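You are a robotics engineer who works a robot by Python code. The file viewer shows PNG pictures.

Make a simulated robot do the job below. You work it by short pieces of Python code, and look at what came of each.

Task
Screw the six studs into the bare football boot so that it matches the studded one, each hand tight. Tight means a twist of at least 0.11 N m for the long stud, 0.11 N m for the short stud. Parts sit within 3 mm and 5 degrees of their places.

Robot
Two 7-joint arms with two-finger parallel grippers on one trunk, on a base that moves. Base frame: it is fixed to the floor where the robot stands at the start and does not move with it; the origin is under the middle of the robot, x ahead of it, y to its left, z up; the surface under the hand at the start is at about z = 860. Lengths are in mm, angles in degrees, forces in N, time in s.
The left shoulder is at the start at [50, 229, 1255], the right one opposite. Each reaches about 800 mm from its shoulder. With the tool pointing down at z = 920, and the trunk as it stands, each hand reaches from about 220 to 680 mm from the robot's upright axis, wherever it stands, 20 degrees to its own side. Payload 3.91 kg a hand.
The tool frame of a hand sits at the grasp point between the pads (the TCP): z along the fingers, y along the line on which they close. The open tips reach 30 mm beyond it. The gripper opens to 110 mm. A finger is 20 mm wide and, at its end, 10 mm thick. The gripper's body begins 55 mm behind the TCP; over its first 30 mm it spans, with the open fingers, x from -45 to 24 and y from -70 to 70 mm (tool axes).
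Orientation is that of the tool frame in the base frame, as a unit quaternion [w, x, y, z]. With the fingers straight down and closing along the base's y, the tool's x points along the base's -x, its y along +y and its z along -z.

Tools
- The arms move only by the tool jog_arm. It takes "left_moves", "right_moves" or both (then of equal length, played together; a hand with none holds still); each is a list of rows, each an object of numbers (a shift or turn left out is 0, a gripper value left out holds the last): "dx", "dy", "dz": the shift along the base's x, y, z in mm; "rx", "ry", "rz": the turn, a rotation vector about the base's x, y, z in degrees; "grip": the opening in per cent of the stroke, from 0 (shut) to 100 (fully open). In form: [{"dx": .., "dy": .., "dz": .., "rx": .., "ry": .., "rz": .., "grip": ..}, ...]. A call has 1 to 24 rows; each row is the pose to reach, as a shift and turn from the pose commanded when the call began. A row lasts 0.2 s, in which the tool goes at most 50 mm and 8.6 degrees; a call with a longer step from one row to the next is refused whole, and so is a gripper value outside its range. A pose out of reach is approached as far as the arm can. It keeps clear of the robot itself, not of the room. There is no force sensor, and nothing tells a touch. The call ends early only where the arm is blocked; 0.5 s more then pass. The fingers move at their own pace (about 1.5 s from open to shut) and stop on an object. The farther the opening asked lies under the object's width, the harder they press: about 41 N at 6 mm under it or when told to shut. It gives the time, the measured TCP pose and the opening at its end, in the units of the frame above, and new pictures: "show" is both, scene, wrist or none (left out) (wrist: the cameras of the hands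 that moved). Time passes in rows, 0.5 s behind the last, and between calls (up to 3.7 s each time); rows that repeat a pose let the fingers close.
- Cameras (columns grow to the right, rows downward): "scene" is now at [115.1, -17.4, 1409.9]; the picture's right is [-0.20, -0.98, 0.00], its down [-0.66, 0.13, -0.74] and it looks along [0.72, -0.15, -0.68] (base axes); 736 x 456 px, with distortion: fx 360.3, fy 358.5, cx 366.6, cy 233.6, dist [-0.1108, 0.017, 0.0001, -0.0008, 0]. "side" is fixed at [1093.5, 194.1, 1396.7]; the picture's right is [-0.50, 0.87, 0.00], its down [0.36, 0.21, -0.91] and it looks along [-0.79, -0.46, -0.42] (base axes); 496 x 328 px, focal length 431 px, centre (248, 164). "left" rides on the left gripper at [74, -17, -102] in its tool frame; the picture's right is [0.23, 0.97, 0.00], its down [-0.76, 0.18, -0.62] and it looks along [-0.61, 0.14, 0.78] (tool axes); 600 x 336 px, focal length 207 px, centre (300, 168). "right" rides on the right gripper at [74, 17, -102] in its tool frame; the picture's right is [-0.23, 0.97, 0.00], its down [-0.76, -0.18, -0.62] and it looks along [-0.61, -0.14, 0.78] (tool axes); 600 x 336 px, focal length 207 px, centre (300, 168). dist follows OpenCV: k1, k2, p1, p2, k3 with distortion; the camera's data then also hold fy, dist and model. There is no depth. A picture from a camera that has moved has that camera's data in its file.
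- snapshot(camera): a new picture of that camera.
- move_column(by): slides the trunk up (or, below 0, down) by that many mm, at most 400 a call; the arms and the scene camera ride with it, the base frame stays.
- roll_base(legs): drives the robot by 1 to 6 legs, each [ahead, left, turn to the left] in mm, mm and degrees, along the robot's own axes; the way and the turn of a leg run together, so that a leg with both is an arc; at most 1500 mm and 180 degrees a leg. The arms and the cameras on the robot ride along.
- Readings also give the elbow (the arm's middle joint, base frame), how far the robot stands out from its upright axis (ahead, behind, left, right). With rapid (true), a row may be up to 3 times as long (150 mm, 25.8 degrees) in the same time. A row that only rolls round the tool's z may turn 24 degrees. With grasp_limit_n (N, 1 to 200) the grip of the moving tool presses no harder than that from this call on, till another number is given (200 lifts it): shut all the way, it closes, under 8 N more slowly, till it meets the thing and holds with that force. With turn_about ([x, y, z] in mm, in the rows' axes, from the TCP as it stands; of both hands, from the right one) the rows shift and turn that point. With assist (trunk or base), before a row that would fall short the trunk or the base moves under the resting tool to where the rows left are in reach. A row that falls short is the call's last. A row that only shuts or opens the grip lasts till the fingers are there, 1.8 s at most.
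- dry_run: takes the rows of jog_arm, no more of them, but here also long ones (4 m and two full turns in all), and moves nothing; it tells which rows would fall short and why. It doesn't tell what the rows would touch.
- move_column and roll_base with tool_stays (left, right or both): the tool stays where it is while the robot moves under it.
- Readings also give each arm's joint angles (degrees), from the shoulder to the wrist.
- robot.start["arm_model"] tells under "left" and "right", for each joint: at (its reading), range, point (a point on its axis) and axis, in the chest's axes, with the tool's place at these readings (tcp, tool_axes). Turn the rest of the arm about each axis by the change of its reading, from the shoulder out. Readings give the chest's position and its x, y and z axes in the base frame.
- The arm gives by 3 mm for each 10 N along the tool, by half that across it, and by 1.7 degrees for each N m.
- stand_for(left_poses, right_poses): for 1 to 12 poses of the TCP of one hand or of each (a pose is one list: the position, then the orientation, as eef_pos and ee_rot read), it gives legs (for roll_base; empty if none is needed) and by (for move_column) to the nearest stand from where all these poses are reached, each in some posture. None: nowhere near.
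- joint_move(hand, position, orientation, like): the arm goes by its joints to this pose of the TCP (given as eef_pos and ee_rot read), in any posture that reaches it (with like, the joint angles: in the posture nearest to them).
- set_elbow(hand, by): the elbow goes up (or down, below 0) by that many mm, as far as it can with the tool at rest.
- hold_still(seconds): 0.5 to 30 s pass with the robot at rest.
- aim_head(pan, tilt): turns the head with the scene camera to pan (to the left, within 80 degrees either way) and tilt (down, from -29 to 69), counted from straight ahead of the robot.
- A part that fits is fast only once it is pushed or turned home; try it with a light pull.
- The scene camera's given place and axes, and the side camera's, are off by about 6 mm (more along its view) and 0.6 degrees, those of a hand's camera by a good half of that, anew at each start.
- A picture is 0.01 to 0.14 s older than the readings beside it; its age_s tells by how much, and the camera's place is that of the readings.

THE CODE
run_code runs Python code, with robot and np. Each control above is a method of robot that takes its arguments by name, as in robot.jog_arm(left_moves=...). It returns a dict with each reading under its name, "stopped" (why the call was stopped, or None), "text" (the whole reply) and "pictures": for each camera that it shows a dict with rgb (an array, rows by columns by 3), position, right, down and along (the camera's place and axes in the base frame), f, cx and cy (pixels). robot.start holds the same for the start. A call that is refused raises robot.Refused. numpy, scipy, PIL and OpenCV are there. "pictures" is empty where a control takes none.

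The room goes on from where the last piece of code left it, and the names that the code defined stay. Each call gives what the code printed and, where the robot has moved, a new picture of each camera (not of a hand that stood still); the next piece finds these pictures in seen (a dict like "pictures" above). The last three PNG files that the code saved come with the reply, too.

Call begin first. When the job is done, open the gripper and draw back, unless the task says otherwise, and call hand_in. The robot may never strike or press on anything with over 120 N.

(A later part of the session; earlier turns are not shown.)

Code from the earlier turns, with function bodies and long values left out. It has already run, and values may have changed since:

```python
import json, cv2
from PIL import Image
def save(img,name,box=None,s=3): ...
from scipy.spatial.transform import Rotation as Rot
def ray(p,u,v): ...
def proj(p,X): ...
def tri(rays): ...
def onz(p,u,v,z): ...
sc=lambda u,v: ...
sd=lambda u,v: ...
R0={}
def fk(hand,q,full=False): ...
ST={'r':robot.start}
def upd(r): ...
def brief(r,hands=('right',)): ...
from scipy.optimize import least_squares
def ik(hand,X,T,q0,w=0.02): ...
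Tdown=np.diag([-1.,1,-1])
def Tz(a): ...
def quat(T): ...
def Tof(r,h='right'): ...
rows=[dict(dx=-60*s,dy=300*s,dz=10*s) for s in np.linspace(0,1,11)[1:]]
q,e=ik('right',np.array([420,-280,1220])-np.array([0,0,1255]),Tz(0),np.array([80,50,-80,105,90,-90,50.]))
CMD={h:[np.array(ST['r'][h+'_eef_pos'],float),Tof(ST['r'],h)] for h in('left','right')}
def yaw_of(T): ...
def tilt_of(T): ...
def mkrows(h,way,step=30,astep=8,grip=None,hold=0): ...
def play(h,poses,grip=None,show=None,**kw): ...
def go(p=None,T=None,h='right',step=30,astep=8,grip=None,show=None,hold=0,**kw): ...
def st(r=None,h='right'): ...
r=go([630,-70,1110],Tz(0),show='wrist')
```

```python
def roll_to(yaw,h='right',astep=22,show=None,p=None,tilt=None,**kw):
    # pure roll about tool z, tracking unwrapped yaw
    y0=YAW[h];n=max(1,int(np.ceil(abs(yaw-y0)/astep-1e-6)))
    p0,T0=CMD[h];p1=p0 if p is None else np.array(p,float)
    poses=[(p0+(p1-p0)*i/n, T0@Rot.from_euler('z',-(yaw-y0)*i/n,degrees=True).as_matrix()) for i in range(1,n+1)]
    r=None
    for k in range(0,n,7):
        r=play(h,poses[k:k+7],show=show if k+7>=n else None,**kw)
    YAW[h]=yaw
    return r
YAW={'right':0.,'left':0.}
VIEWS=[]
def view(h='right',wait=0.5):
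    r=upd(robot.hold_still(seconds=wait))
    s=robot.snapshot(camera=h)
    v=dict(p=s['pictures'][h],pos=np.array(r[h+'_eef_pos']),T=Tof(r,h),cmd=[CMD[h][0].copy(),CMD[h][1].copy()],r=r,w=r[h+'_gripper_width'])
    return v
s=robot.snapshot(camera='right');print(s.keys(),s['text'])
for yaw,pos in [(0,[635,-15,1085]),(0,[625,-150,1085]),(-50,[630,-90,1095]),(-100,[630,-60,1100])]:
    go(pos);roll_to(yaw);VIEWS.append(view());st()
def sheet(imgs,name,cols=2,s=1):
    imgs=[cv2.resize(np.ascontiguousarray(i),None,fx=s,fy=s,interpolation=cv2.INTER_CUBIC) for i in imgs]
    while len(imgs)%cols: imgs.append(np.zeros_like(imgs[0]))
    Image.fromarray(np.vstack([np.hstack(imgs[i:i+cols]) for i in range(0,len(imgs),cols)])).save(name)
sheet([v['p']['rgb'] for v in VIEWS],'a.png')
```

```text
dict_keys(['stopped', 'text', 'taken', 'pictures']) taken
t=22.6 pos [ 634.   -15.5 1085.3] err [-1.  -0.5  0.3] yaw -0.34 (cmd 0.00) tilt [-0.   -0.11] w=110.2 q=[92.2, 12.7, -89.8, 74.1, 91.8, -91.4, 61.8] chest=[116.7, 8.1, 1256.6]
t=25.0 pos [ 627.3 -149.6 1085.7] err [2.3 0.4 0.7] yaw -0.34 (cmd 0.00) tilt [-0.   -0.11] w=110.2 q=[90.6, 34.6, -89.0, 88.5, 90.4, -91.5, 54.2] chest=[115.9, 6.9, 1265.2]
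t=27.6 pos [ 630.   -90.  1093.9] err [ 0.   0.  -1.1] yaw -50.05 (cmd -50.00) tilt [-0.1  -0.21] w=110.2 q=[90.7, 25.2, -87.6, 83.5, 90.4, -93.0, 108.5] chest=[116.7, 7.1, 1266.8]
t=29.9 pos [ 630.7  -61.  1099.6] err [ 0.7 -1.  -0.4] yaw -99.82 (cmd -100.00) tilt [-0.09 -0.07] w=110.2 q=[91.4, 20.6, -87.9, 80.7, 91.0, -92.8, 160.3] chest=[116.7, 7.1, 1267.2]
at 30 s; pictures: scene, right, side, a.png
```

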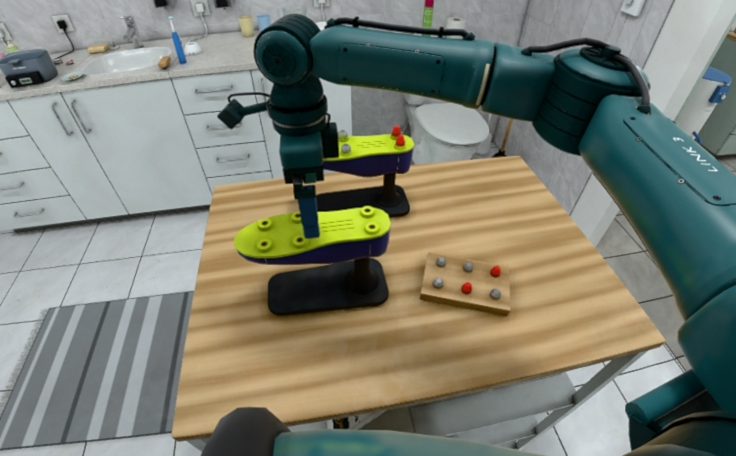

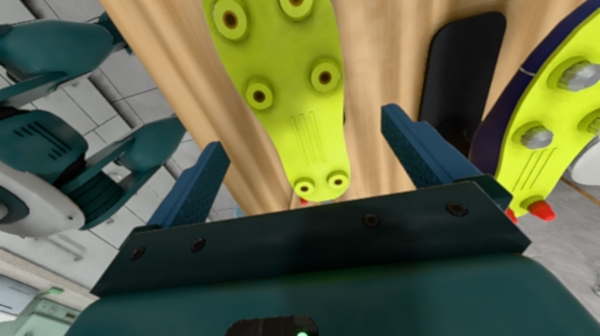

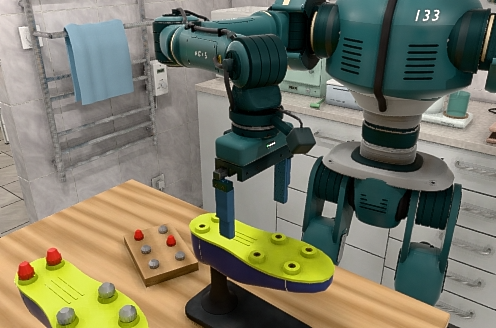

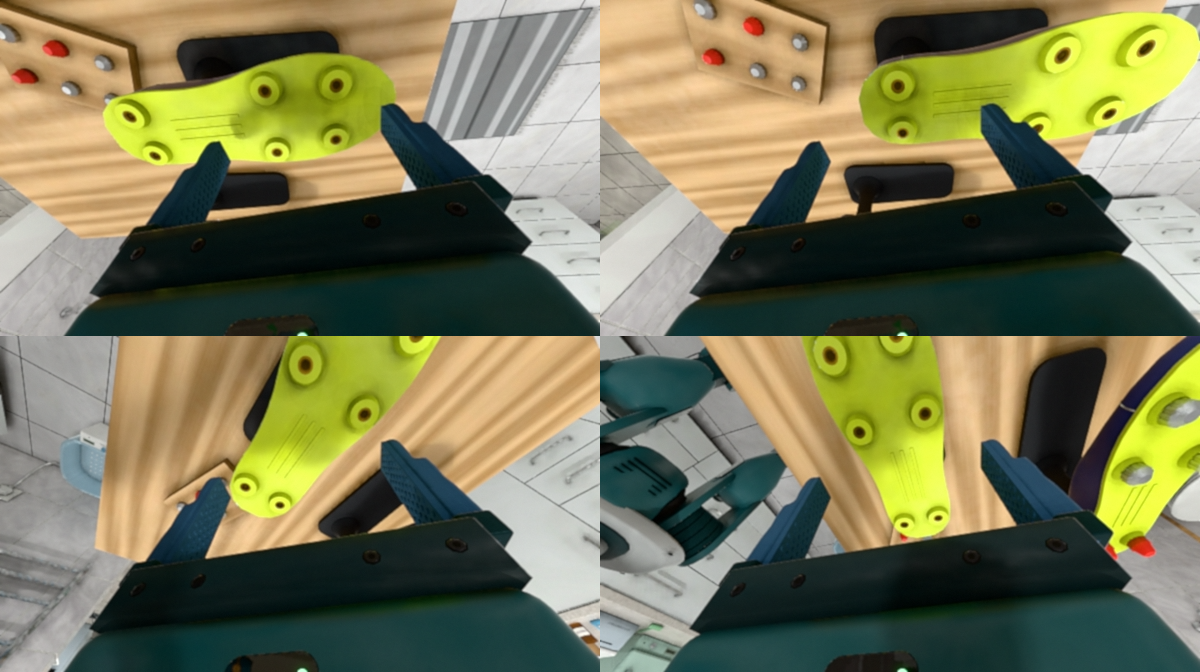

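```python
for yaw,pos in [(-100,[630,-10,1090]),(45,[640,-30,1090]),(90,[630,-100,1090]),(90,[635,-10,1090]),(135,[620,-60,1090]),(180,[630,-20,1088]),(180,[620,-140,1088]),(215,[620,-90,1090])]:
    go(pos);roll_to(yaw);VIEWS.append(view());st()
sheet([v['p']['rgb'] for v in VIEWS[4:]],'a.png')
```

```text
t=31.7 pos [ 630.7  -10.8 1090.9] err [ 0.7 -0.8  0.9] yaw -99.82 (cmd -100.00) tilt [ 0.07 -0.09] w=110.2 q=[90.7, 12.3, -88.5, 74.7, 90.3, -91.9, 162.4] chest=[116.8, 7.2, 1266.7]
t=34.8 pos [ 640.5  -30.4 1090.5] err [ 0.5 -0.4  0.5] yaw 44.92 (cmd 45.00) tilt [0. 0.] w=110.2 q=[89.9, 14.6, -88.0, 74.3, 89.4, -91.9, 14.8] chest=[116.3, 6.9, 1271.5]
t=37.2 pos [ 630.8  -99.3 1088.9] err [ 0.8  0.7 -1.1] yaw 89.84 (cmd 90.00) tilt [-0.08  0.08] w=110.2 q=[88.2, 26.7, -86.4, 84.1, 88.3, -92.6, -32.3] chest=[115.5, 7.3, 1273.9]
t=39.3 pos [ 637.6  -10.1 1089.7] err [ 2.6 -0.1 -0.3] yaw 89.68 (cmd 90.00) tilt [-0.08  0.08] w=110.2 q=[87.9, 11.6, -85.7, 72.9, 87.0, -93.0, -28.5] chest=[115.5, 7.3, 1273.9]
t=41.6 pos [ 622.   -59.2 1090.2] err [2.  0.8 0.2] yaw 134.97 (cmd 135.00) tilt [-0.17  0.19] w=110.2 q=[88.2, 21.5, -86.3, 83.5, 88.1, -92.8, -72.8] chest=[115.5, 7.3, 1273.6]
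t=43.9 pos [ 630.2  -19.7 1088.2] err [0.2 0.3 0.2] yaw 179.77 (cmd -180.00) tilt [-0.12 -0.23] w=110.2 q=[87.4, 13.6, -86.2, 75.5, 86.9, -92.7, -117.9] chest=[116.1, 7.5, 1278.9]
t=46.1 pos [ 620.  -141.3 1088. ] err [ 0.  -1.3  0. ] yaw 179.89 (cmd -180.00) tilt [-0.11 -0.11] w=110.2 q=[85.7, 33.9, -84.1, 89.9, 86.5, -93.6, -123.9] chest=[116.1, 7.5, 1278.9]
t=48.3 pos [ 619.4  -90.5 1090.2] err [-0.6 -0.5  0.2] yaw -145.09 (cmd -145.00) tilt [-0.04 -0.25] w=110.2 q=[85.5, 26.3, -83.6, 86.8, 85.7, -94.3, -154.5] chest=[116.1, 7.5, 1278.9]
at 48 s; pictures: scene, right, side, a.png
```

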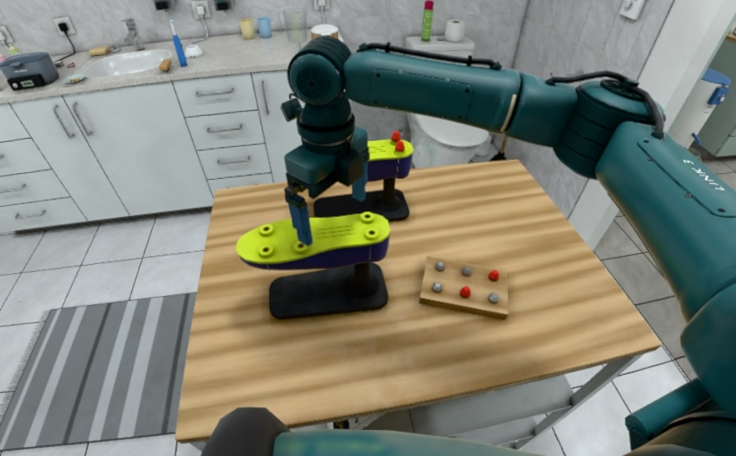

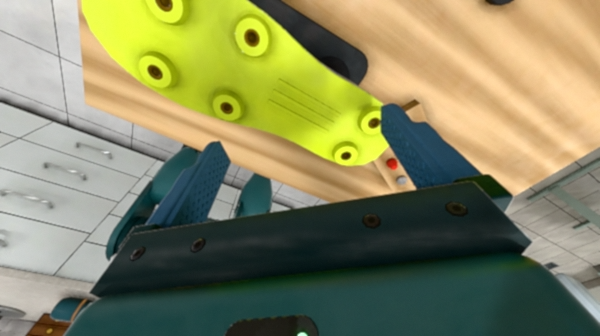

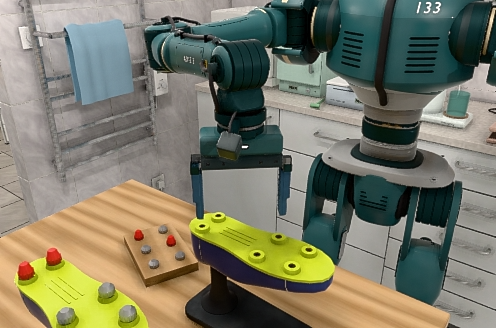

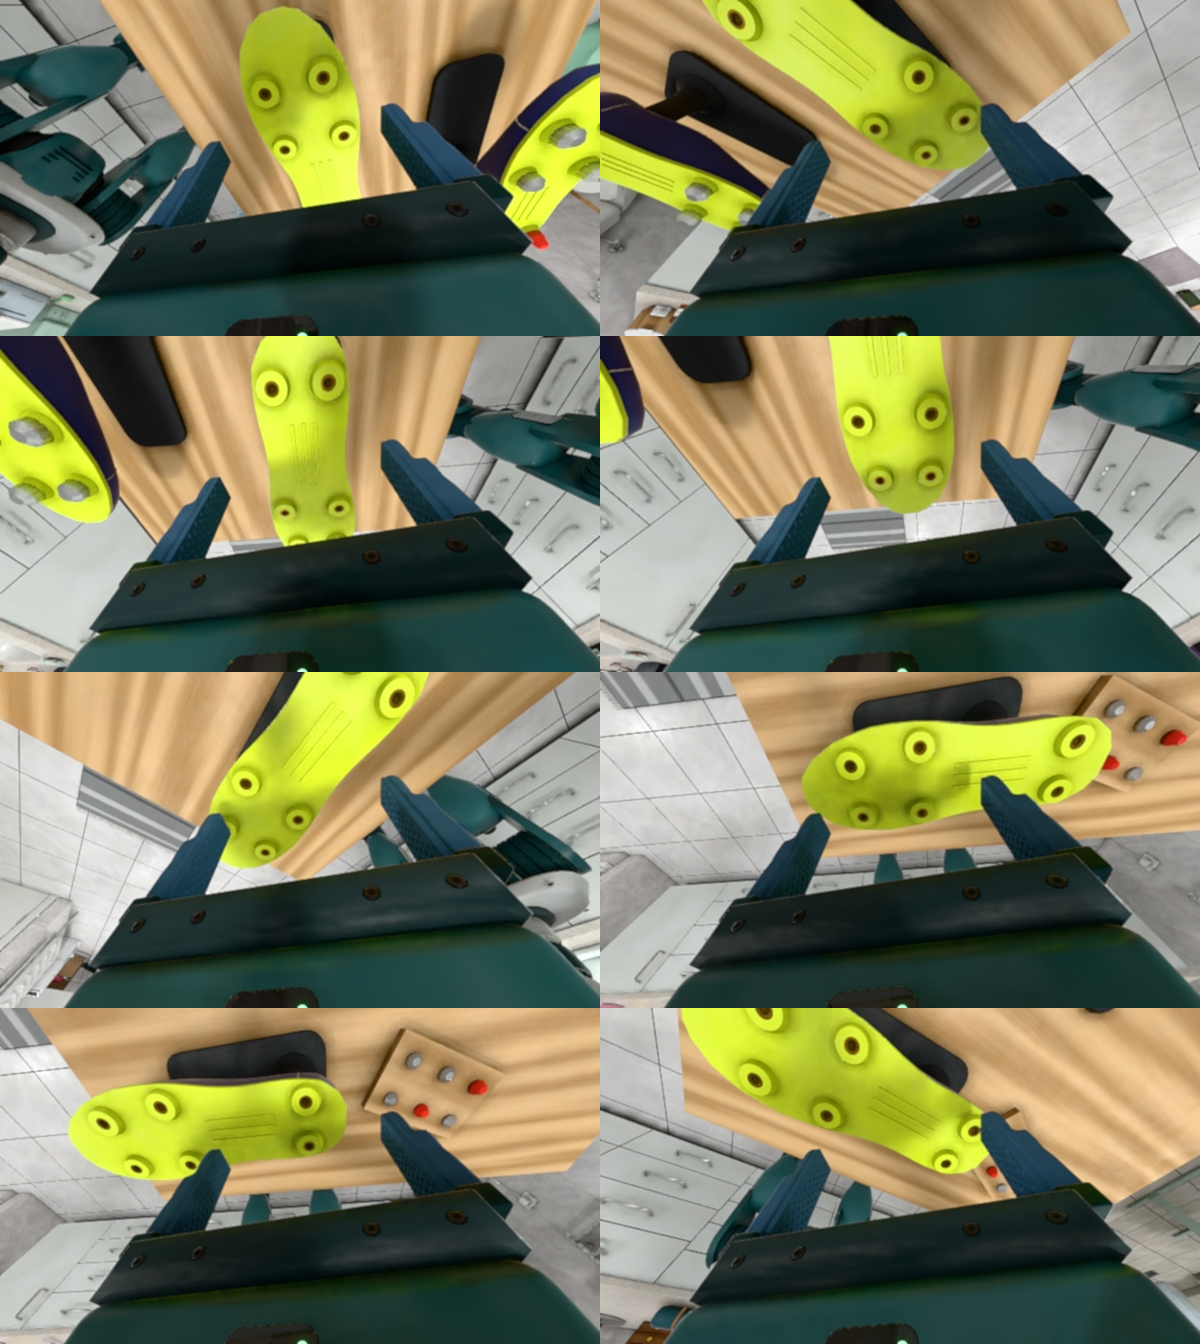

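```python
from scipy import ndimage as ndi
def find_holes(rgb):
    im=rgb.astype(float);R_,G_,B_=im[...,0],im[...,1],im[...,2]
    yel=(G_>95)&(G_>=R_*1.0)&(B_<0.62*G_)
    yel=ndi.binary_opening(yel)
    holes=ndi.binary_fill_holes(yel)&~yel
    lab,n=ndi.label(holes);out=[]
    for i in range(1,n+1):
        m=lab==i
        if not 15<m.sum()<700: continue
        if G_[m].min()>80: continue
        ring=ndi.binary_dilation(m,iterations=3)&~ndi.binary_dilation(m,iterations=2)
        bg=np.median(G_[ring]);mm=ndi.binary_dilation(m,iterations=2)
        w=np.clip((bg*0.9-G_)/(bg*0.3),0,1)*mm
        ys,xs=np.nonzero(mm);ww=w[ys,xs]
        out.append((np.sum(xs*ww)/ww.sum()+.5,np.sum(ys*ww)/ww.sum()+.5,ww.sum()))
    return out
HN=['toeN','midN','heelN','toeF','midF','heelF']
OBS=[]
for vi,v in enumerate(VIEWS):
    hs=find_holes(v['p']['rgb'])
    for k,nm in enumerate(HN):
        uv=proj(v['p'],R0[nm])
        if not hs: continue
        d=[np.hypot(h[0]-uv[0],h[1]-uv[1]) for h in hs];j=int(np.argmin(d))
        if d[j]<22: OBS.append((vi,k,hs[j][0],hs[j][1],hs[j][2]))
print(len(OBS))
# nominal camera in tool frame
for v in VIEWS[:12]:
    p=v['p'];print(v['T'].T@(p['position']-v['pos']), v['cmd'][1].T@(p['position']-v['cmd'][0]), (v['T'].T@p['along']).round(4)*100, p['age_s'])
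```

```text
57
[  73.7    16.96 -101.03] [  74.6   17.1 -101.3] [-60.61 -14.06  78.29] 0.052
[ 74.71  17.35 -99.34] [  72.3   18.4 -100. ] [-60.77 -13.87  78.19] 0.043
[  74.29   17.25 -102.09] [  74.45   17.69 -100.8 ] [-60.65 -14.06  78.25] 0.035
[  73.71   17.33 -100.04] [ 73.05  18.09 -99.5 ] [-60.69 -14.08  78.22] 0.042
[  75.18   17.77 -101.57] [  74.7    18.21 -102.4 ] [-60.7  -14.51  78.14] 0.031
[  74.2    16.23 -100.6 ] [  74.1   15.7 -101.1] [-60.66 -13.98  78.26] 0.025
[  73.     16.74 -102.78] [  72.4   16.  -101.6] [-60.66 -14.2   78.22] 0.049
[  73.66   18.63 -100.78] [  73.8   16.3 -100.4] [-60.82 -14.07  78.13] 0.039
[  73.66   17.33 -101.74] [  74.95   15.41 -101.6 ] [-60.62 -14.09  78.28] 0.046
[ 74.87  17.8  -99.68] [ 75.2  17.4 -99.8] [-60.83 -14.19  78.09] 0.037
[  74.13   15.55 -100.22] [  74.3   16.8 -100.1] [-60.67 -14.37  78.18] 0.044
[  73.58   16.41 -100.38] [  73.09   16.26 -100.4 ] [-60.65 -14.31  78.22] 0.035
at 48 s; pictures: none, as the robot has not moved
```

```python
def camR(p): return np.c_[p['right'],p['down'],p['along']]
Rc0=Rot.from_matrix(np.array([v['T'].T@camR(v['p']) for v in VIEWS])).mean().as_matrix()
tc0=np.mean([v['T'].T@(v['p']['position']-v['pos']) for v in VIEWS],0);print(Rc0,tc0)
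F=207.2
def toolpose(v):
    Tc=camR(v['p'])@Rc0.T
    Tm=Rot.from_matrix(np.array([v['T'],Tc])).mean().as_matrix()
    pc=v['p']['position']-Tm@tc0
    return (v['pos']+pc)/2,Tm
def pj(pos,T,Rc,tc,X,f=F):
    d=(np.atleast_2d(X)-(pos+T@tc))@(T@Rc)
    return np.squeeze(np.c_[300+f*d[:,0]/d[:,2],168+f*d[:,1]/d[:,2]])
def ba(freef=False):
    nv=len(VIEWS);TP=[toolpose(v) for v in VIEWS]
    def un(x):
        return Rc0@Rot.from_rotvec(np.radians(x[:3])).as_matrix(),tc0+x[3:6],x[6:24].reshape(6,3),x[24:24+6*nv].reshape(nv,6),F+x[-1]
    def f(x):
        Rc,tc,H,dv,ff=un(x);res=[]
        for vi,k,u,w,a in OBS:
            pos=TP[vi][0]+dv[vi,:3];T=Rot.from_rotvec(np.radians(dv[vi,3:])).as_matrix()@TP[vi][1]
            res+=list((pj(pos,T,Rc,tc,H[k],ff)-[u,w])/0.25)
        return np.r_[res,(dv[:,:3]/0.5).ravel(),(dv[:,3:]/0.1).ravel(),x[:3]/0.4,x[3:6]/3,x[-1]/(3 if freef else 0.001)]
    x0=np.r_[np.zeros(6),np.ravel([R0[n] for n in HN]),np.zeros(6*nv),0]
    s=least_squares(f,x0,loss='soft_l1');Rc,tc,H,dv,ff=un(s.x)
    cov=np.linalg.inv(s.jac.T@s.jac);sg=np.sqrt(np.diag(cov))
    print('rot',s.x[:3],sg[:3],'t',tc,sg[3:6],'f',ff,sg[-1],'rms px',np.sqrt(np.mean(s.fun[:2*len(OBS)]**2))*.25)
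    print(H,sg[6:9])
    return Rc,tc,H,dv,TP,s
Rc,tc,H,dv,TP,s=ba(True)
Rc,tc,H,dv,TP,s=ba()
for i,v in enumerate(VIEWS):
    pe=TP[i][0]+dv[i,:3];print(i,'cmd',pe-v['cmd'][0],'read',pe-v['pos'],'cam',pe-(2*TP[i][0]-v['pos']),dv[i,3:])
```

```text
[[-0.23 -0.76 -0.61]
 [ 0.97 -0.18 -0.14]
 [ 0.   -0.62  0.78]] [  74.06   17.11 -100.85]
rot [0.03 0.11 0.13] [0.12 0.14 0.16] t [  71.41   16.82 -100.87] [0.61 0.4  3.  ] f 207.27330801025371 0.8506582639906787 rms px 0.08844956015920062
[[ 614.39   16.51 1034.07]
 [ 606.47  -34.63 1034.01]
 [ 600.72 -144.4  1034.13]
 [ 658.8    10.62 1034.01]
 [ 659.78  -41.81 1034.12]
 [ 638.16 -149.4  1034.18]] [0.36 0.39 3.12]
rot [0.03 0.11 0.13] [0.11 0.14 0.16] t [  71.38   16.81 -100.87] [0.43 0.39 3.  ] f 207.20000010125605 0.0009999993712686667 rms px 0.08843936324387149
[[ 614.39   16.51 1034.11]
 [ 606.47  -34.63 1034.05]
 [ 600.72 -144.4  1034.17]
 [ 658.8    10.62 1034.05]
 [ 659.78  -41.81 1034.16]
 [ 638.16 -149.4  1034.22]] [0.36 0.39 3.08]
0 cmd [-0.34 -0.54  0.52] read [ 0.66 -0.04  0.22] cam [0.37 0.06 0.09] [ 0.02 -0.03  0.1 ]
1 cmd [1.87 0.51 0.3 ] read [-0.43  0.11 -0.4 ] cam [ 0.17 -0.3   1.11] [-0.01  0.   -0.01]
2 cmd [ 0.12  0.14 -0.45] read [0.12 0.14 0.65] cam [ 0.14 -0.18 -0.55] [-0.   -0.    0.01]
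3 cmd [ 0.4  -0.58 -0.78] read [-0.3   0.42 -0.38] cam [-0.5   0.81  0.45] [ 0.02  0.01 -0.05]
4 cmd [ 0.8  -0.91  1.01] read [ 0.1  -0.11  0.11] cam [-0.52 -1.14 -0.65] [-0.    0.01  0.02]
5 cmd [0.82 0.11 0.21] read [ 0.32  0.51 -0.29] cam [-0.11  1.17 -0.01] [0.03 0.   0.02]
6 cmd [ 1.33  0.54 -0.38] read [ 0.53 -0.16  0.72] cam [ 0.12 -1.19 -1.2 ] [-0.01 -0.01 -0.02]
7 cmd [ 1.44  0.13 -0.38] read [-1.16  0.23 -0.08] cam [ 0.4  -0.25 -0.06] [-0.    0.01 -0.01]
8 cmd [0.87 0.39 0.17] read [-1.13 -0.41 -0.03] cam [-0.71 -0.47 -0.87] [-0.05  0.01 -0.03]
9 cmd [1.03 0.19 0.02] read [ 0.83 -0.11 -0.18] cam [0.11 0.56 0.92] [ 0.01 -0.    0.  ]
10 cmd [-0.01  0.02  0.3 ] read [-0.01  1.32  0.3 ] cam [-0.1  -0.38  0.93] [ 0.02  0.   -0.  ]
11 cmd [-0.75 -0.43 -0.28] read [-0.15  0.07 -0.48] cam [ 0.67 -0.34  0.01] [ 0.01 -0.01 -0.01]
at 48 s; pictures: none, as the robot has not moved
```

```python
HOLE={n:H[i].copy() for i,n in enumerate(HN)}
go([600,-200,1110]);roll_to(60)
go([565,-325,1110]);st()
SV=[]
go([565,-325,990]);SV.append(view());st()
go([545,-355,945]);SV.append(view());st()
sheet([v['p']['rgb'] for v in SV],'a.png',1,2)
```

```text
t=53.4 pos [ 566.6 -324.2 1111.6] err [1.6 0.8 1.6] yaw 60.00 (cmd 60.00) tilt [0.26 0.02] w=110.2 q=[76.6, 63.8, -69.1, 103.0, 86.1, -99.8, -22.1] chest=[115.9, 7.4, 1278.9]
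t=55.1 pos [ 564.7 -325.6  989.6] err [-0.3 -0.6 -0.4] yaw 60.00 (cmd 60.00) tilt [ 0.16 -0.04] w=110.2 q=[64.8, 63.0, -76.0, 100.3, 77.2, -83.5, -23.0] chest=[116.0, 7.5, 1280.0]
t=56.4 pos [ 547.1 -358.2  943.6] err [ 2.1 -3.2 -1.4] yaw 59.90 (cmd 60.00) tilt [ 0.16 -0.04] w=110.2 q=[58.9, 66.5, -77.5, 98.7, 75.2, -75.9, -27.0] chest=[116.0, 7.5, 1280.0]
at 56 s; pictures: scene, right, side, a.png
```

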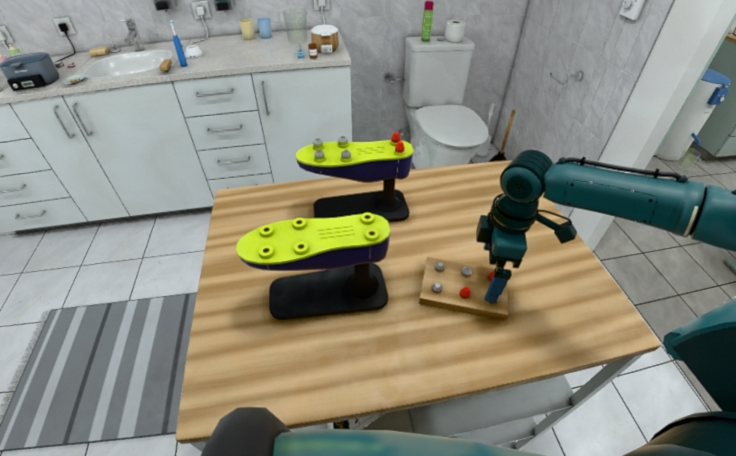

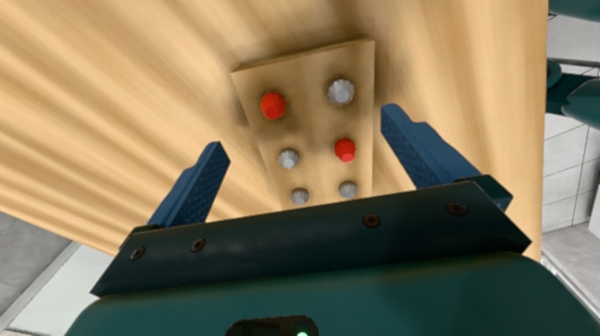

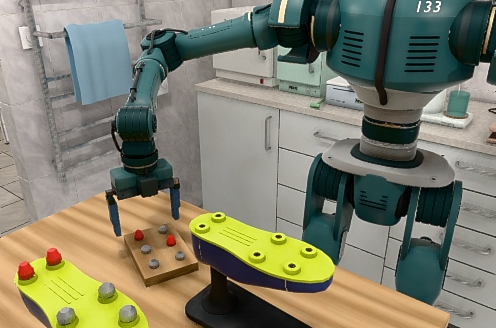

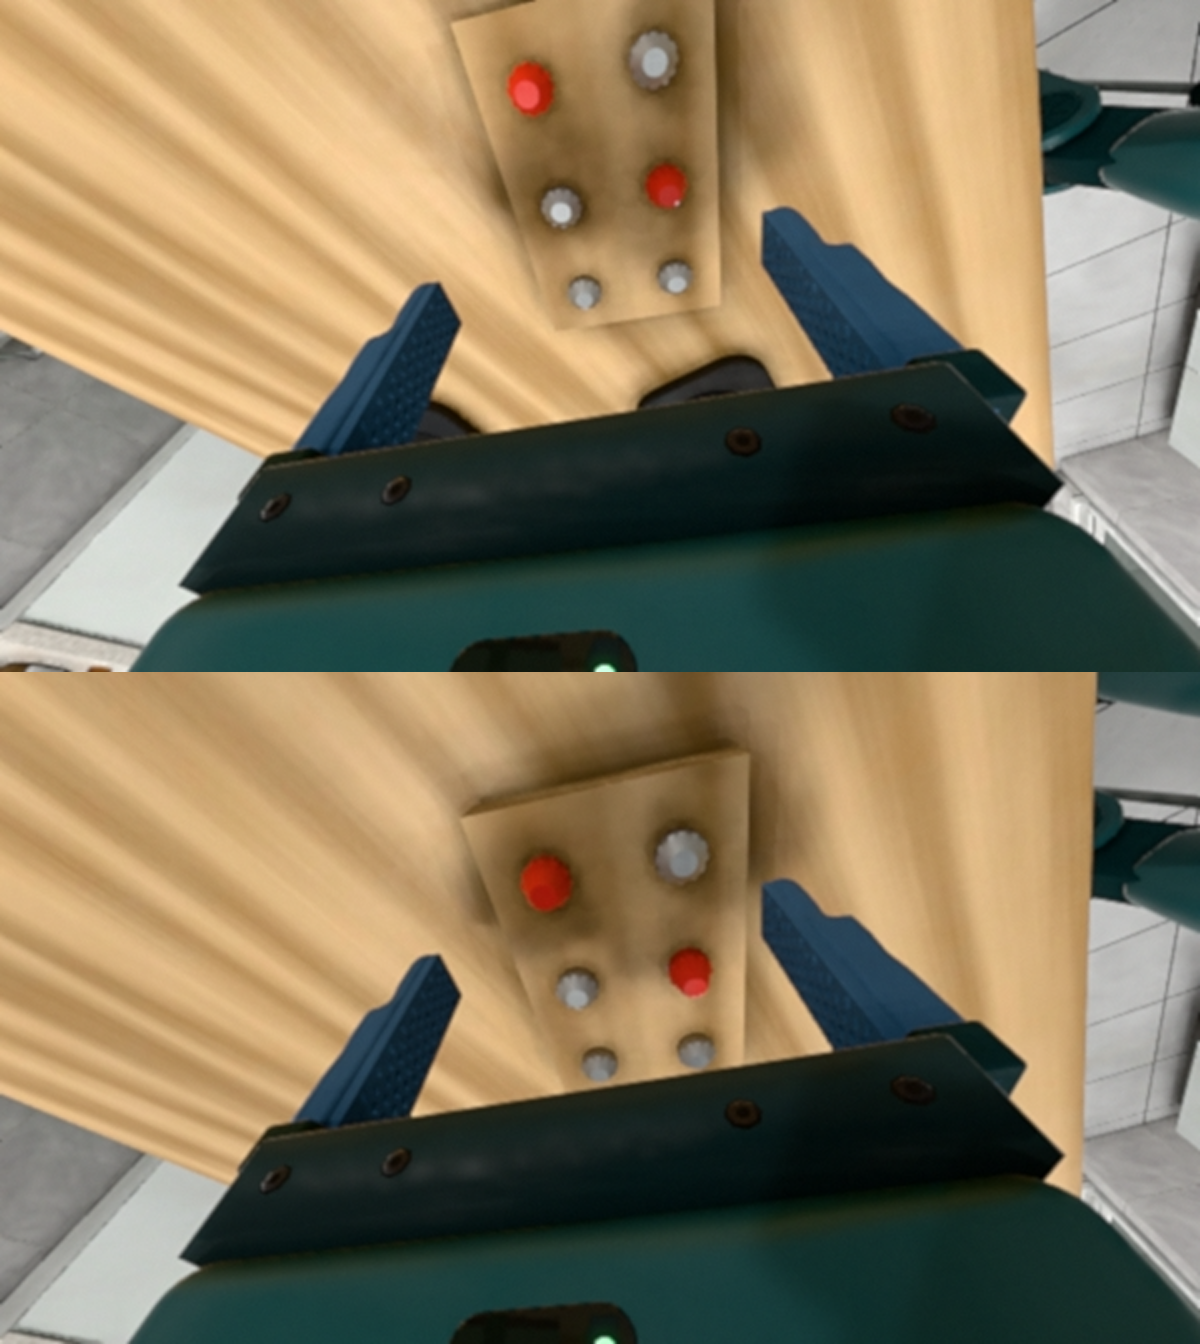

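```python
for i in range(3):
    upd(robot.hold_still(seconds=0.7));st()
go(CMD['right'][0],hold=2);st()
go([540,-365,950]);roll_to(-20);SV.append(view(1.5));st()
roll_to(140);SV.append(view(1.5));st()
roll_to(60);go([580,-305,945]);SV.append(view(1.5));st()
sheet([v['p']['rgb'][:230,150:450] for v in SV[1:]],'a.png',2,3)
```

```text
t=57.1 pos [ 547.2 -358.   943.7] err [ 2.2 -3.  -1.3] yaw 59.90 (cmd 60.00) tilt [ 0.16 -0.04] w=110.2 q=[58.9, 66.5, -77.5, 98.7, 75.2, -75.9, -27.0] chest=[116.0, 7.5, 1280.0]
t=57.8 pos [ 547.2 -358.   943.6] err [ 2.2 -3.  -1.4] yaw 59.90 (cmd 60.00) tilt [ 0.16 -0.04] w=110.2 q=[58.9, 66.5, -77.5, 98.7, 75.2, -75.9, -27.0] chest=[116.0, 7.5, 1280.0]
t=58.5 pos [ 547.2 -358.1  943.6] err [ 2.2 -3.1 -1.4] yaw 59.90 (cmd 60.00) tilt [ 0.16 -0.04] w=110.2 q=[58.9, 66.5, -77.5, 98.7, 75.2, -75.9, -27.0] chest=[116.0, 7.5, 1280.0]
t=59.1 pos [ 547.2 -358.1  943.7] err [ 2.2 -3.1 -1.3] yaw 59.90 (cmd 60.00) tilt [ 0.16 -0.04] w=110.2 q=[58.9, 66.5, -77.5, 98.7, 75.2, -75.9, -27.0] chest=[116.0, 7.5, 1280.0]
Traceback (most recent call last):
  File "code15", line 5, in <module>
    go([540,-365,950]);roll_to(-20);SV.append(view(1.5));st()
                                              ~~~~^^^^^
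  File "code10", line 16, in view
    s=robot.snapshot(camera=h)
Refused: no such camera
at 62 s; pictures: scene, right, side
```

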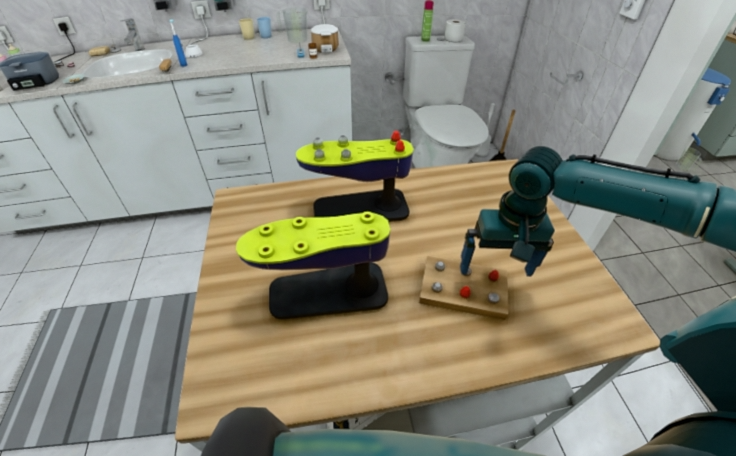

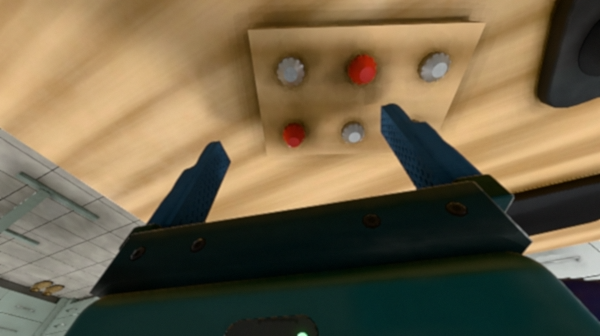

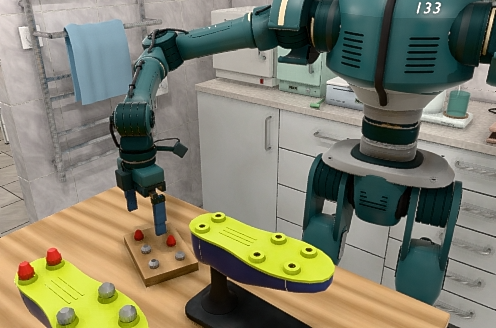

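```python
SV.append(view());st()
roll_to(140);SV.append(view());st()
roll_to(60);st();go([580,-305,945],step=10);SV.append(view());st()
sheet([v['p']['rgb'][:230,150:450] for v in SV[1:]],'a.png',2,3)
```

```text
t=62.1 pos [ 540.8 -365.1  949.5] err [ 0.8 -0.1 -0.5] yaw -20.15 (cmd -20.00) tilt [0.04 0.23] w=110.2 q=[57.0, 68.3, -74.3, 99.8, 75.6, -77.0, 51.8] chest=[117.3, 7.4, 1278.5]
t=65.0 pos [ 540.9 -365.4  950.7] err [ 0.9 -0.4  0.7] yaw 139.76 (cmd 140.00) tilt [-0.15 -0.07] w=110.2 q=[60.9, 68.5, -79.7, 99.6, 76.6, -75.4, -107.7] chest=[116.8, 7.9, 1282.5]
t=66.2 pos [ 541.2 -365.3  950.9] err [ 1.2 -0.3  0.9] yaw 59.59 (cmd 60.00) tilt [0.1  0.06] w=110.2 q=[61.1, 68.8, -78.9, 100.2, 76.9, -76.2, -27.4] chest=[116.5, 6.3, 1275.6]
t=68.7 pos [ 581.7 -305.2  943.8] err [ 1.7 -0.2 -1.2] yaw 59.75 (cmd 60.00) tilt [0. 0.] w=110.2 q=[63.2, 56.5, -79.7, 93.8, 74.5, -78.9, -22.1] chest=[117.3, 7.8, 1279.9]
at 69 s; pictures: scene, right, side, a.png
```

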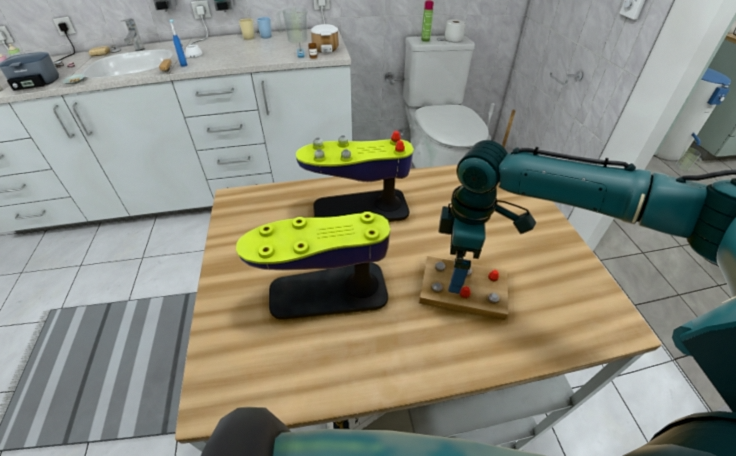

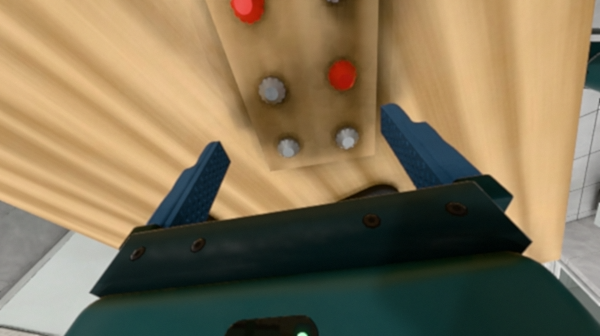

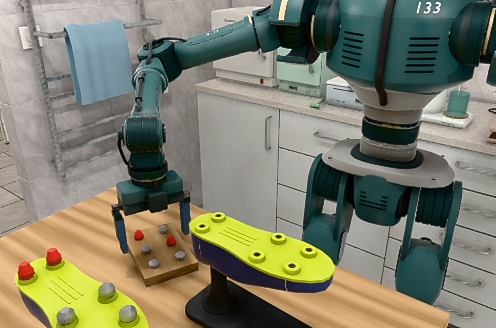

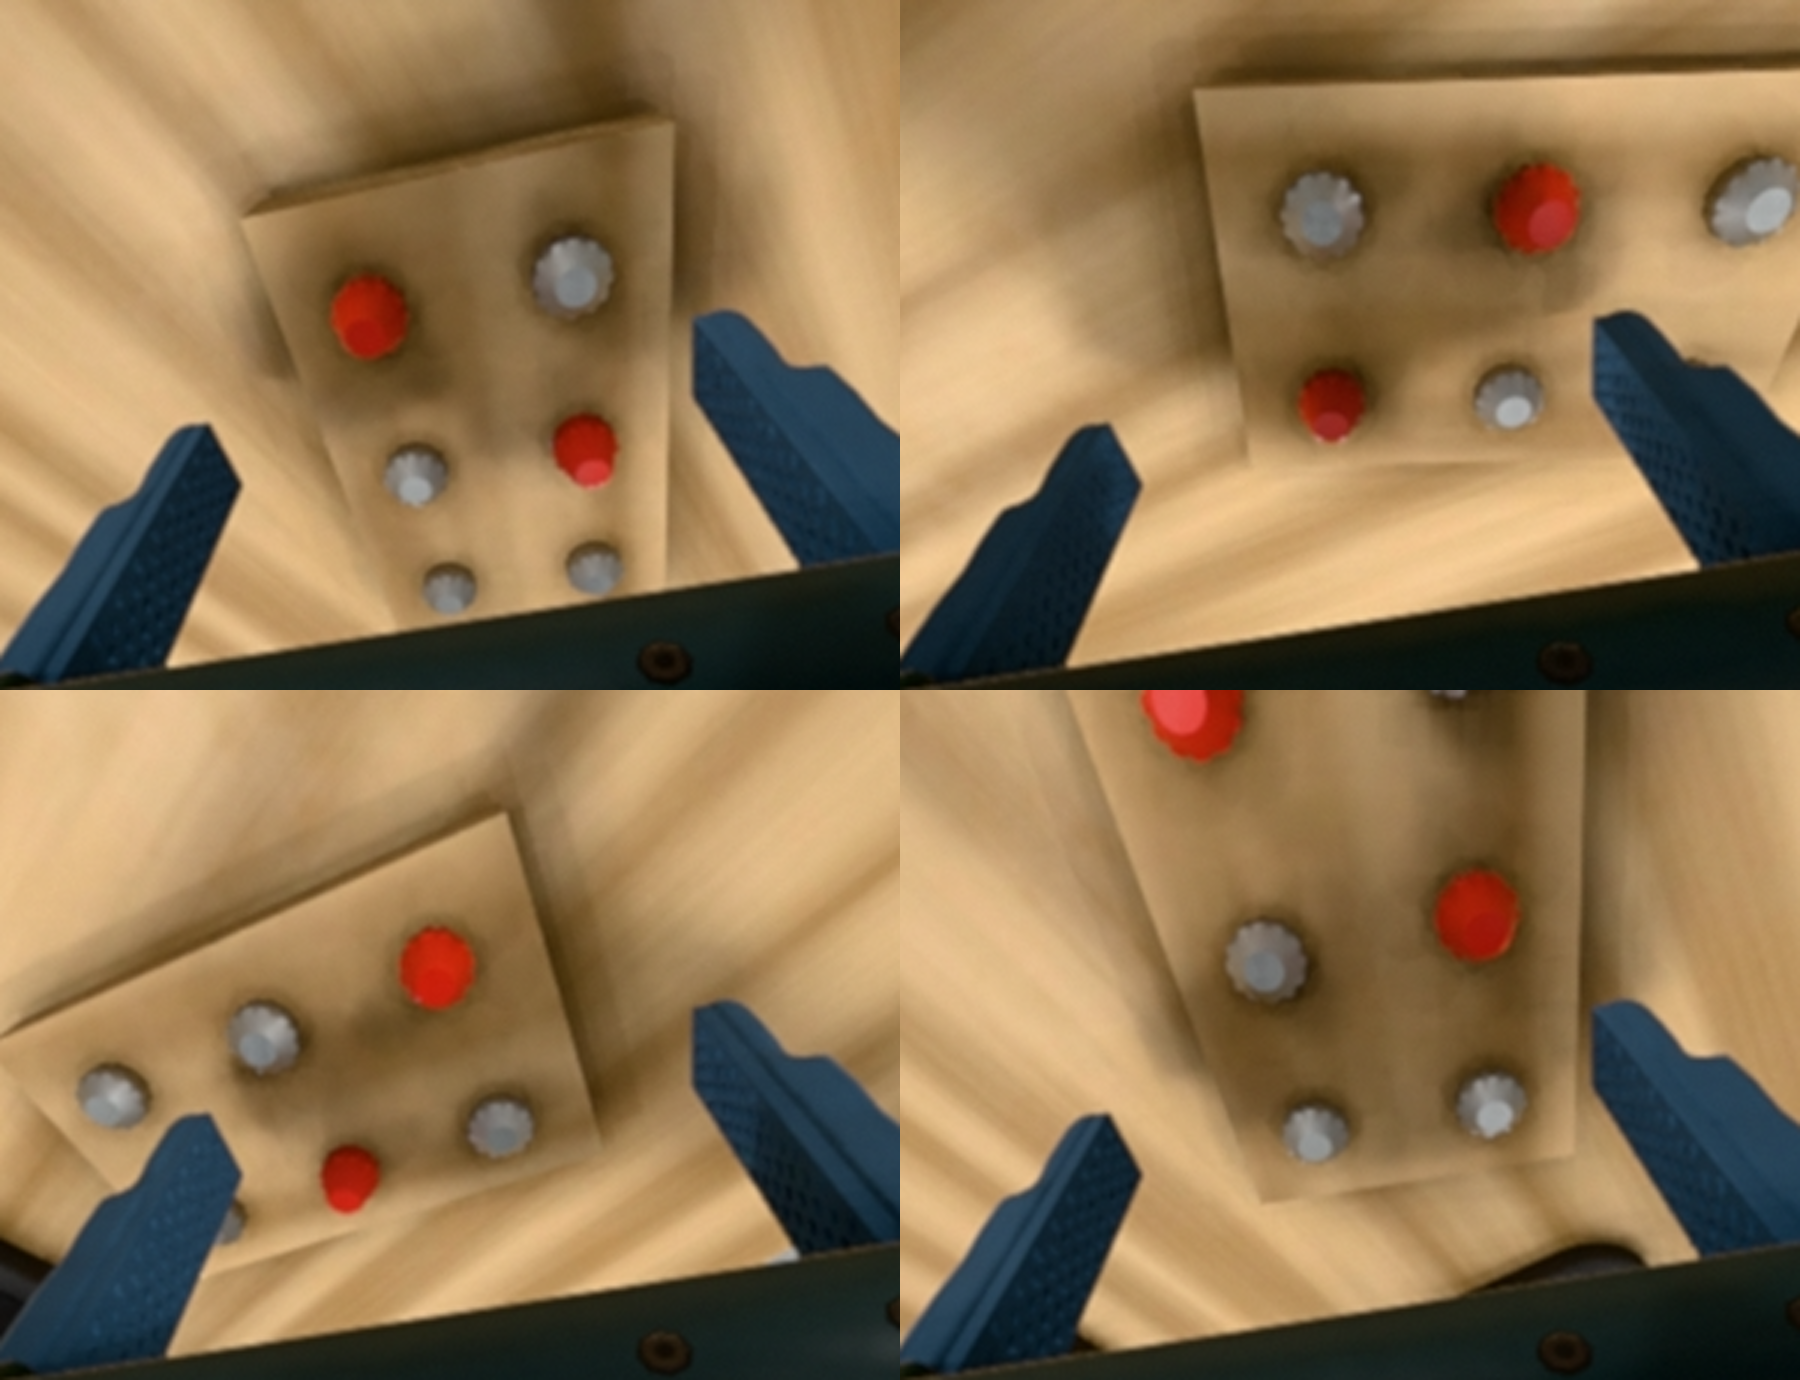

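```python
def cam(v,Rc_=None,tc_=None):
    pos,T=toolpose(v);Rw=T@(Rc if Rc_ is None else Rc_)
    return dict(position=pos+T@(tc if tc_ is None else tc_),right=Rw[:,0],down=Rw[:,1],along=Rw[:,2],f=F,cx=300,cy=168,rgb=v['p']['rgb'])
cc=lambda u,v:(150+(u+.5)/3,(v+.5)/3)
ob={'A':{1:(243,217),2:(349,463),3:(508,121)},'B':{1:(674,122),2:(295,89),3:(602,454)},
'r2':{1:(365,335),2:(431,423),4:(283,18)},'g2':{1:(574,286),2:(422,221),3:(502,448)},'g4':{1:(415,489),2:(613,411),3:(258,362),4:(364,282)},
'r1':{1:(594,472),2:(649,220),3:(345,508),4:(587,242)},'g3':{1:(450,598),3:(100,414),4:(416,457)},'g1':{1:(598,577),2:(869,206),4:(594,426)}}
TOP={}
for k,o in ob.items():
    X,e=tri([ray(cam(SV[i]),*cc(*uv)) for i,uv in o.items()]);TOP[k]=X;print(k,X,np.round(e,1))
ctool=dict(position=tc,right=Rc[:,0],down=Rc[:,1],along=Rc[:,2],f=F,cx=300,cy=168)
for uv in [(208,425),(241,487),(694,320),(694,393)]:
    print([onz(ctool,*cc(*uv),z) for z in (28,30,32)])
save(SV[1]['p']['rgb'],'a.png',(170,85,450,215),6)
```

```text
A [ 560.6  -416.22  880.82] [0.3 0.3 0.5]
B [ 472.95 -361.21  878.42] [0.4 0.5 0.6]
r2 [ 554.97 -378.78  896.91] [0.3 0.6 0.8]
g2 [ 509.77 -351.14  893.92] [1.  0.3 0.9]
g4 [ 581.26 -334.39  895.38] [1.2 0.3 1.1 0.2]
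r1 [ 537.14 -306.41  898.98] [0.2 0.3 0.5 0.1]
g3 [ 611.37 -287.38  889.1 ] [1.1 1.  0.3]
g1 [ 566.27 -259.63  888.66] [0.9 0.8 0.6]
[array([  8.19, -57.24,  28.  ]), array([  7.21, -58.39,  30.  ]), array([  6.23, -59.54,  32.  ])]
[array([-10.91, -57.55,  28.  ]), array([-12.19, -58.7 ,  30.  ]), array([-13.47, -59.85,  32.  ])]
[array([ 8.44, 56.38, 28.  ]), array([ 7.47, 57.  , 30.  ]), array([ 6.49, 57.61, 32.  ])]
[array([-9.64, 56.59, 28.  ]), array([-10.9 ,  57.21,  30.  ]), array([-12.15,  57.83,  32.  ])]
at 69 s; pictures: a.png
```

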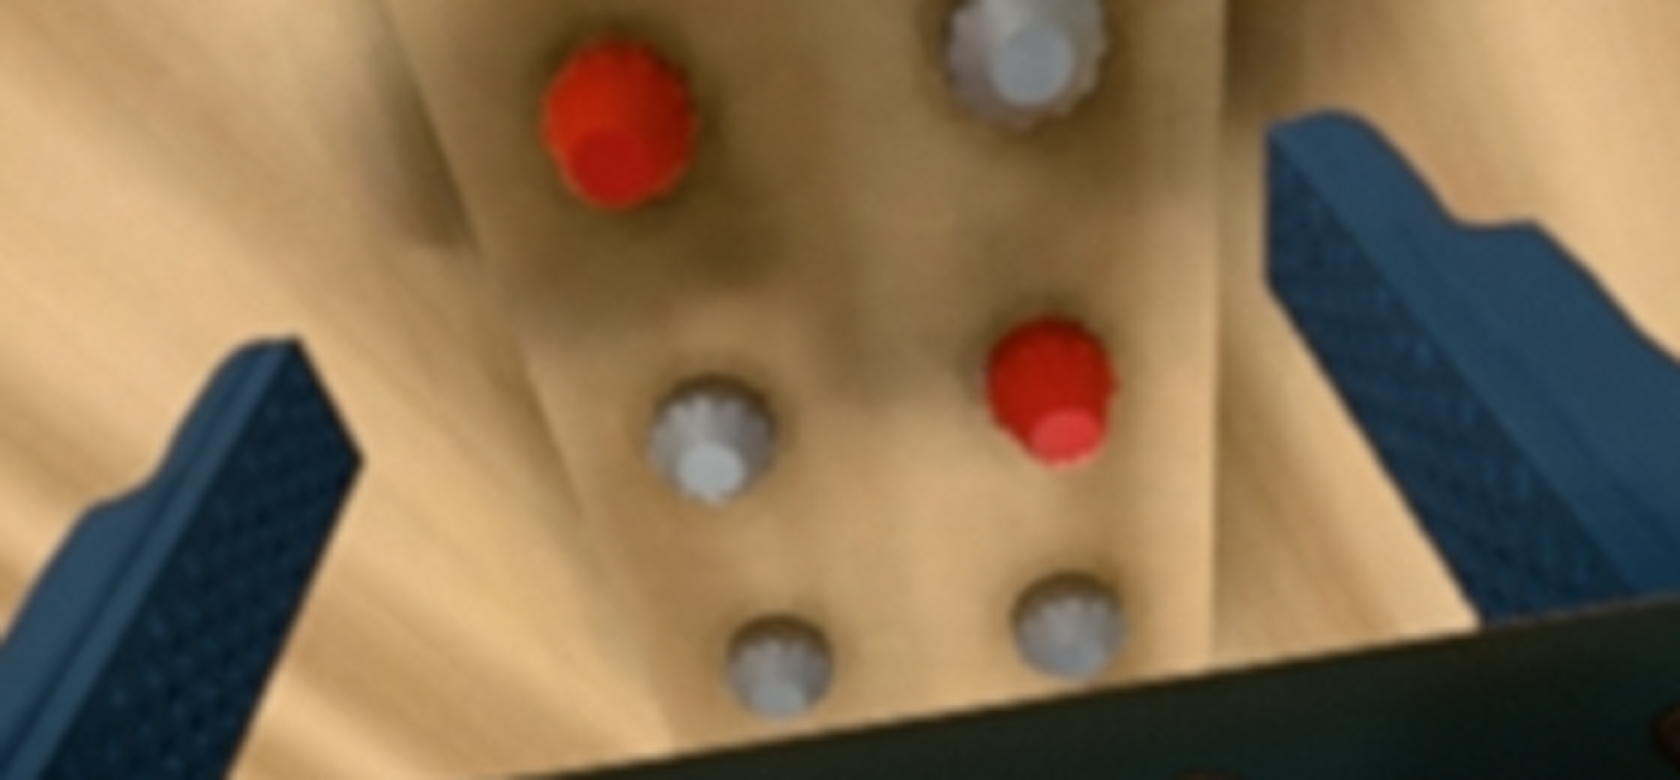

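```python
def grip(g,h='right',n=1,show=None,**kw):
    return play(h,[(CMD[h][0],CMD[h][1])]*n,grip=g,show=show,**kw)
GV=[SV[4]]
for g in (65,30,0):
    grip(g);GV.append(view());st()
grip(35)
sheet([v['p']['rgb'][90:190,200:410] for v in GV],'a.png',2,4)
```

```text
t=69.9 pos [ 581.7 -305.2  943.8] err [ 1.7 -0.2 -1.2] yaw 59.75 (cmd 60.00) tilt [0. 0.] w=72.0 q=[63.2, 56.5, -79.7, 93.8, 74.5, -78.8, -22.1] chest=[117.4, 7.8, 1279.9]
t=71.2 pos [ 581.7 -305.2  943.8] err [ 1.7 -0.2 -1.2] yaw 59.75 (cmd 60.00) tilt [0. 0.] w=33.0 q=[63.2, 56.5, -79.7, 93.8, 74.5, -78.8, -22.1] chest=[117.4, 7.8, 1279.9]
t=72.5 pos [ 581.7 -305.2  943.8] err [ 1.7 -0.2 -1.2] yaw 59.75 (cmd 60.00) tilt [0. 0.] w=0.0 q=[63.2, 56.5, -79.7, 93.8, 74.5, -78.8, -22.1] chest=[117.4, 7.8, 1279.9]
at 73 s; pictures: scene, right, side, a.png
```

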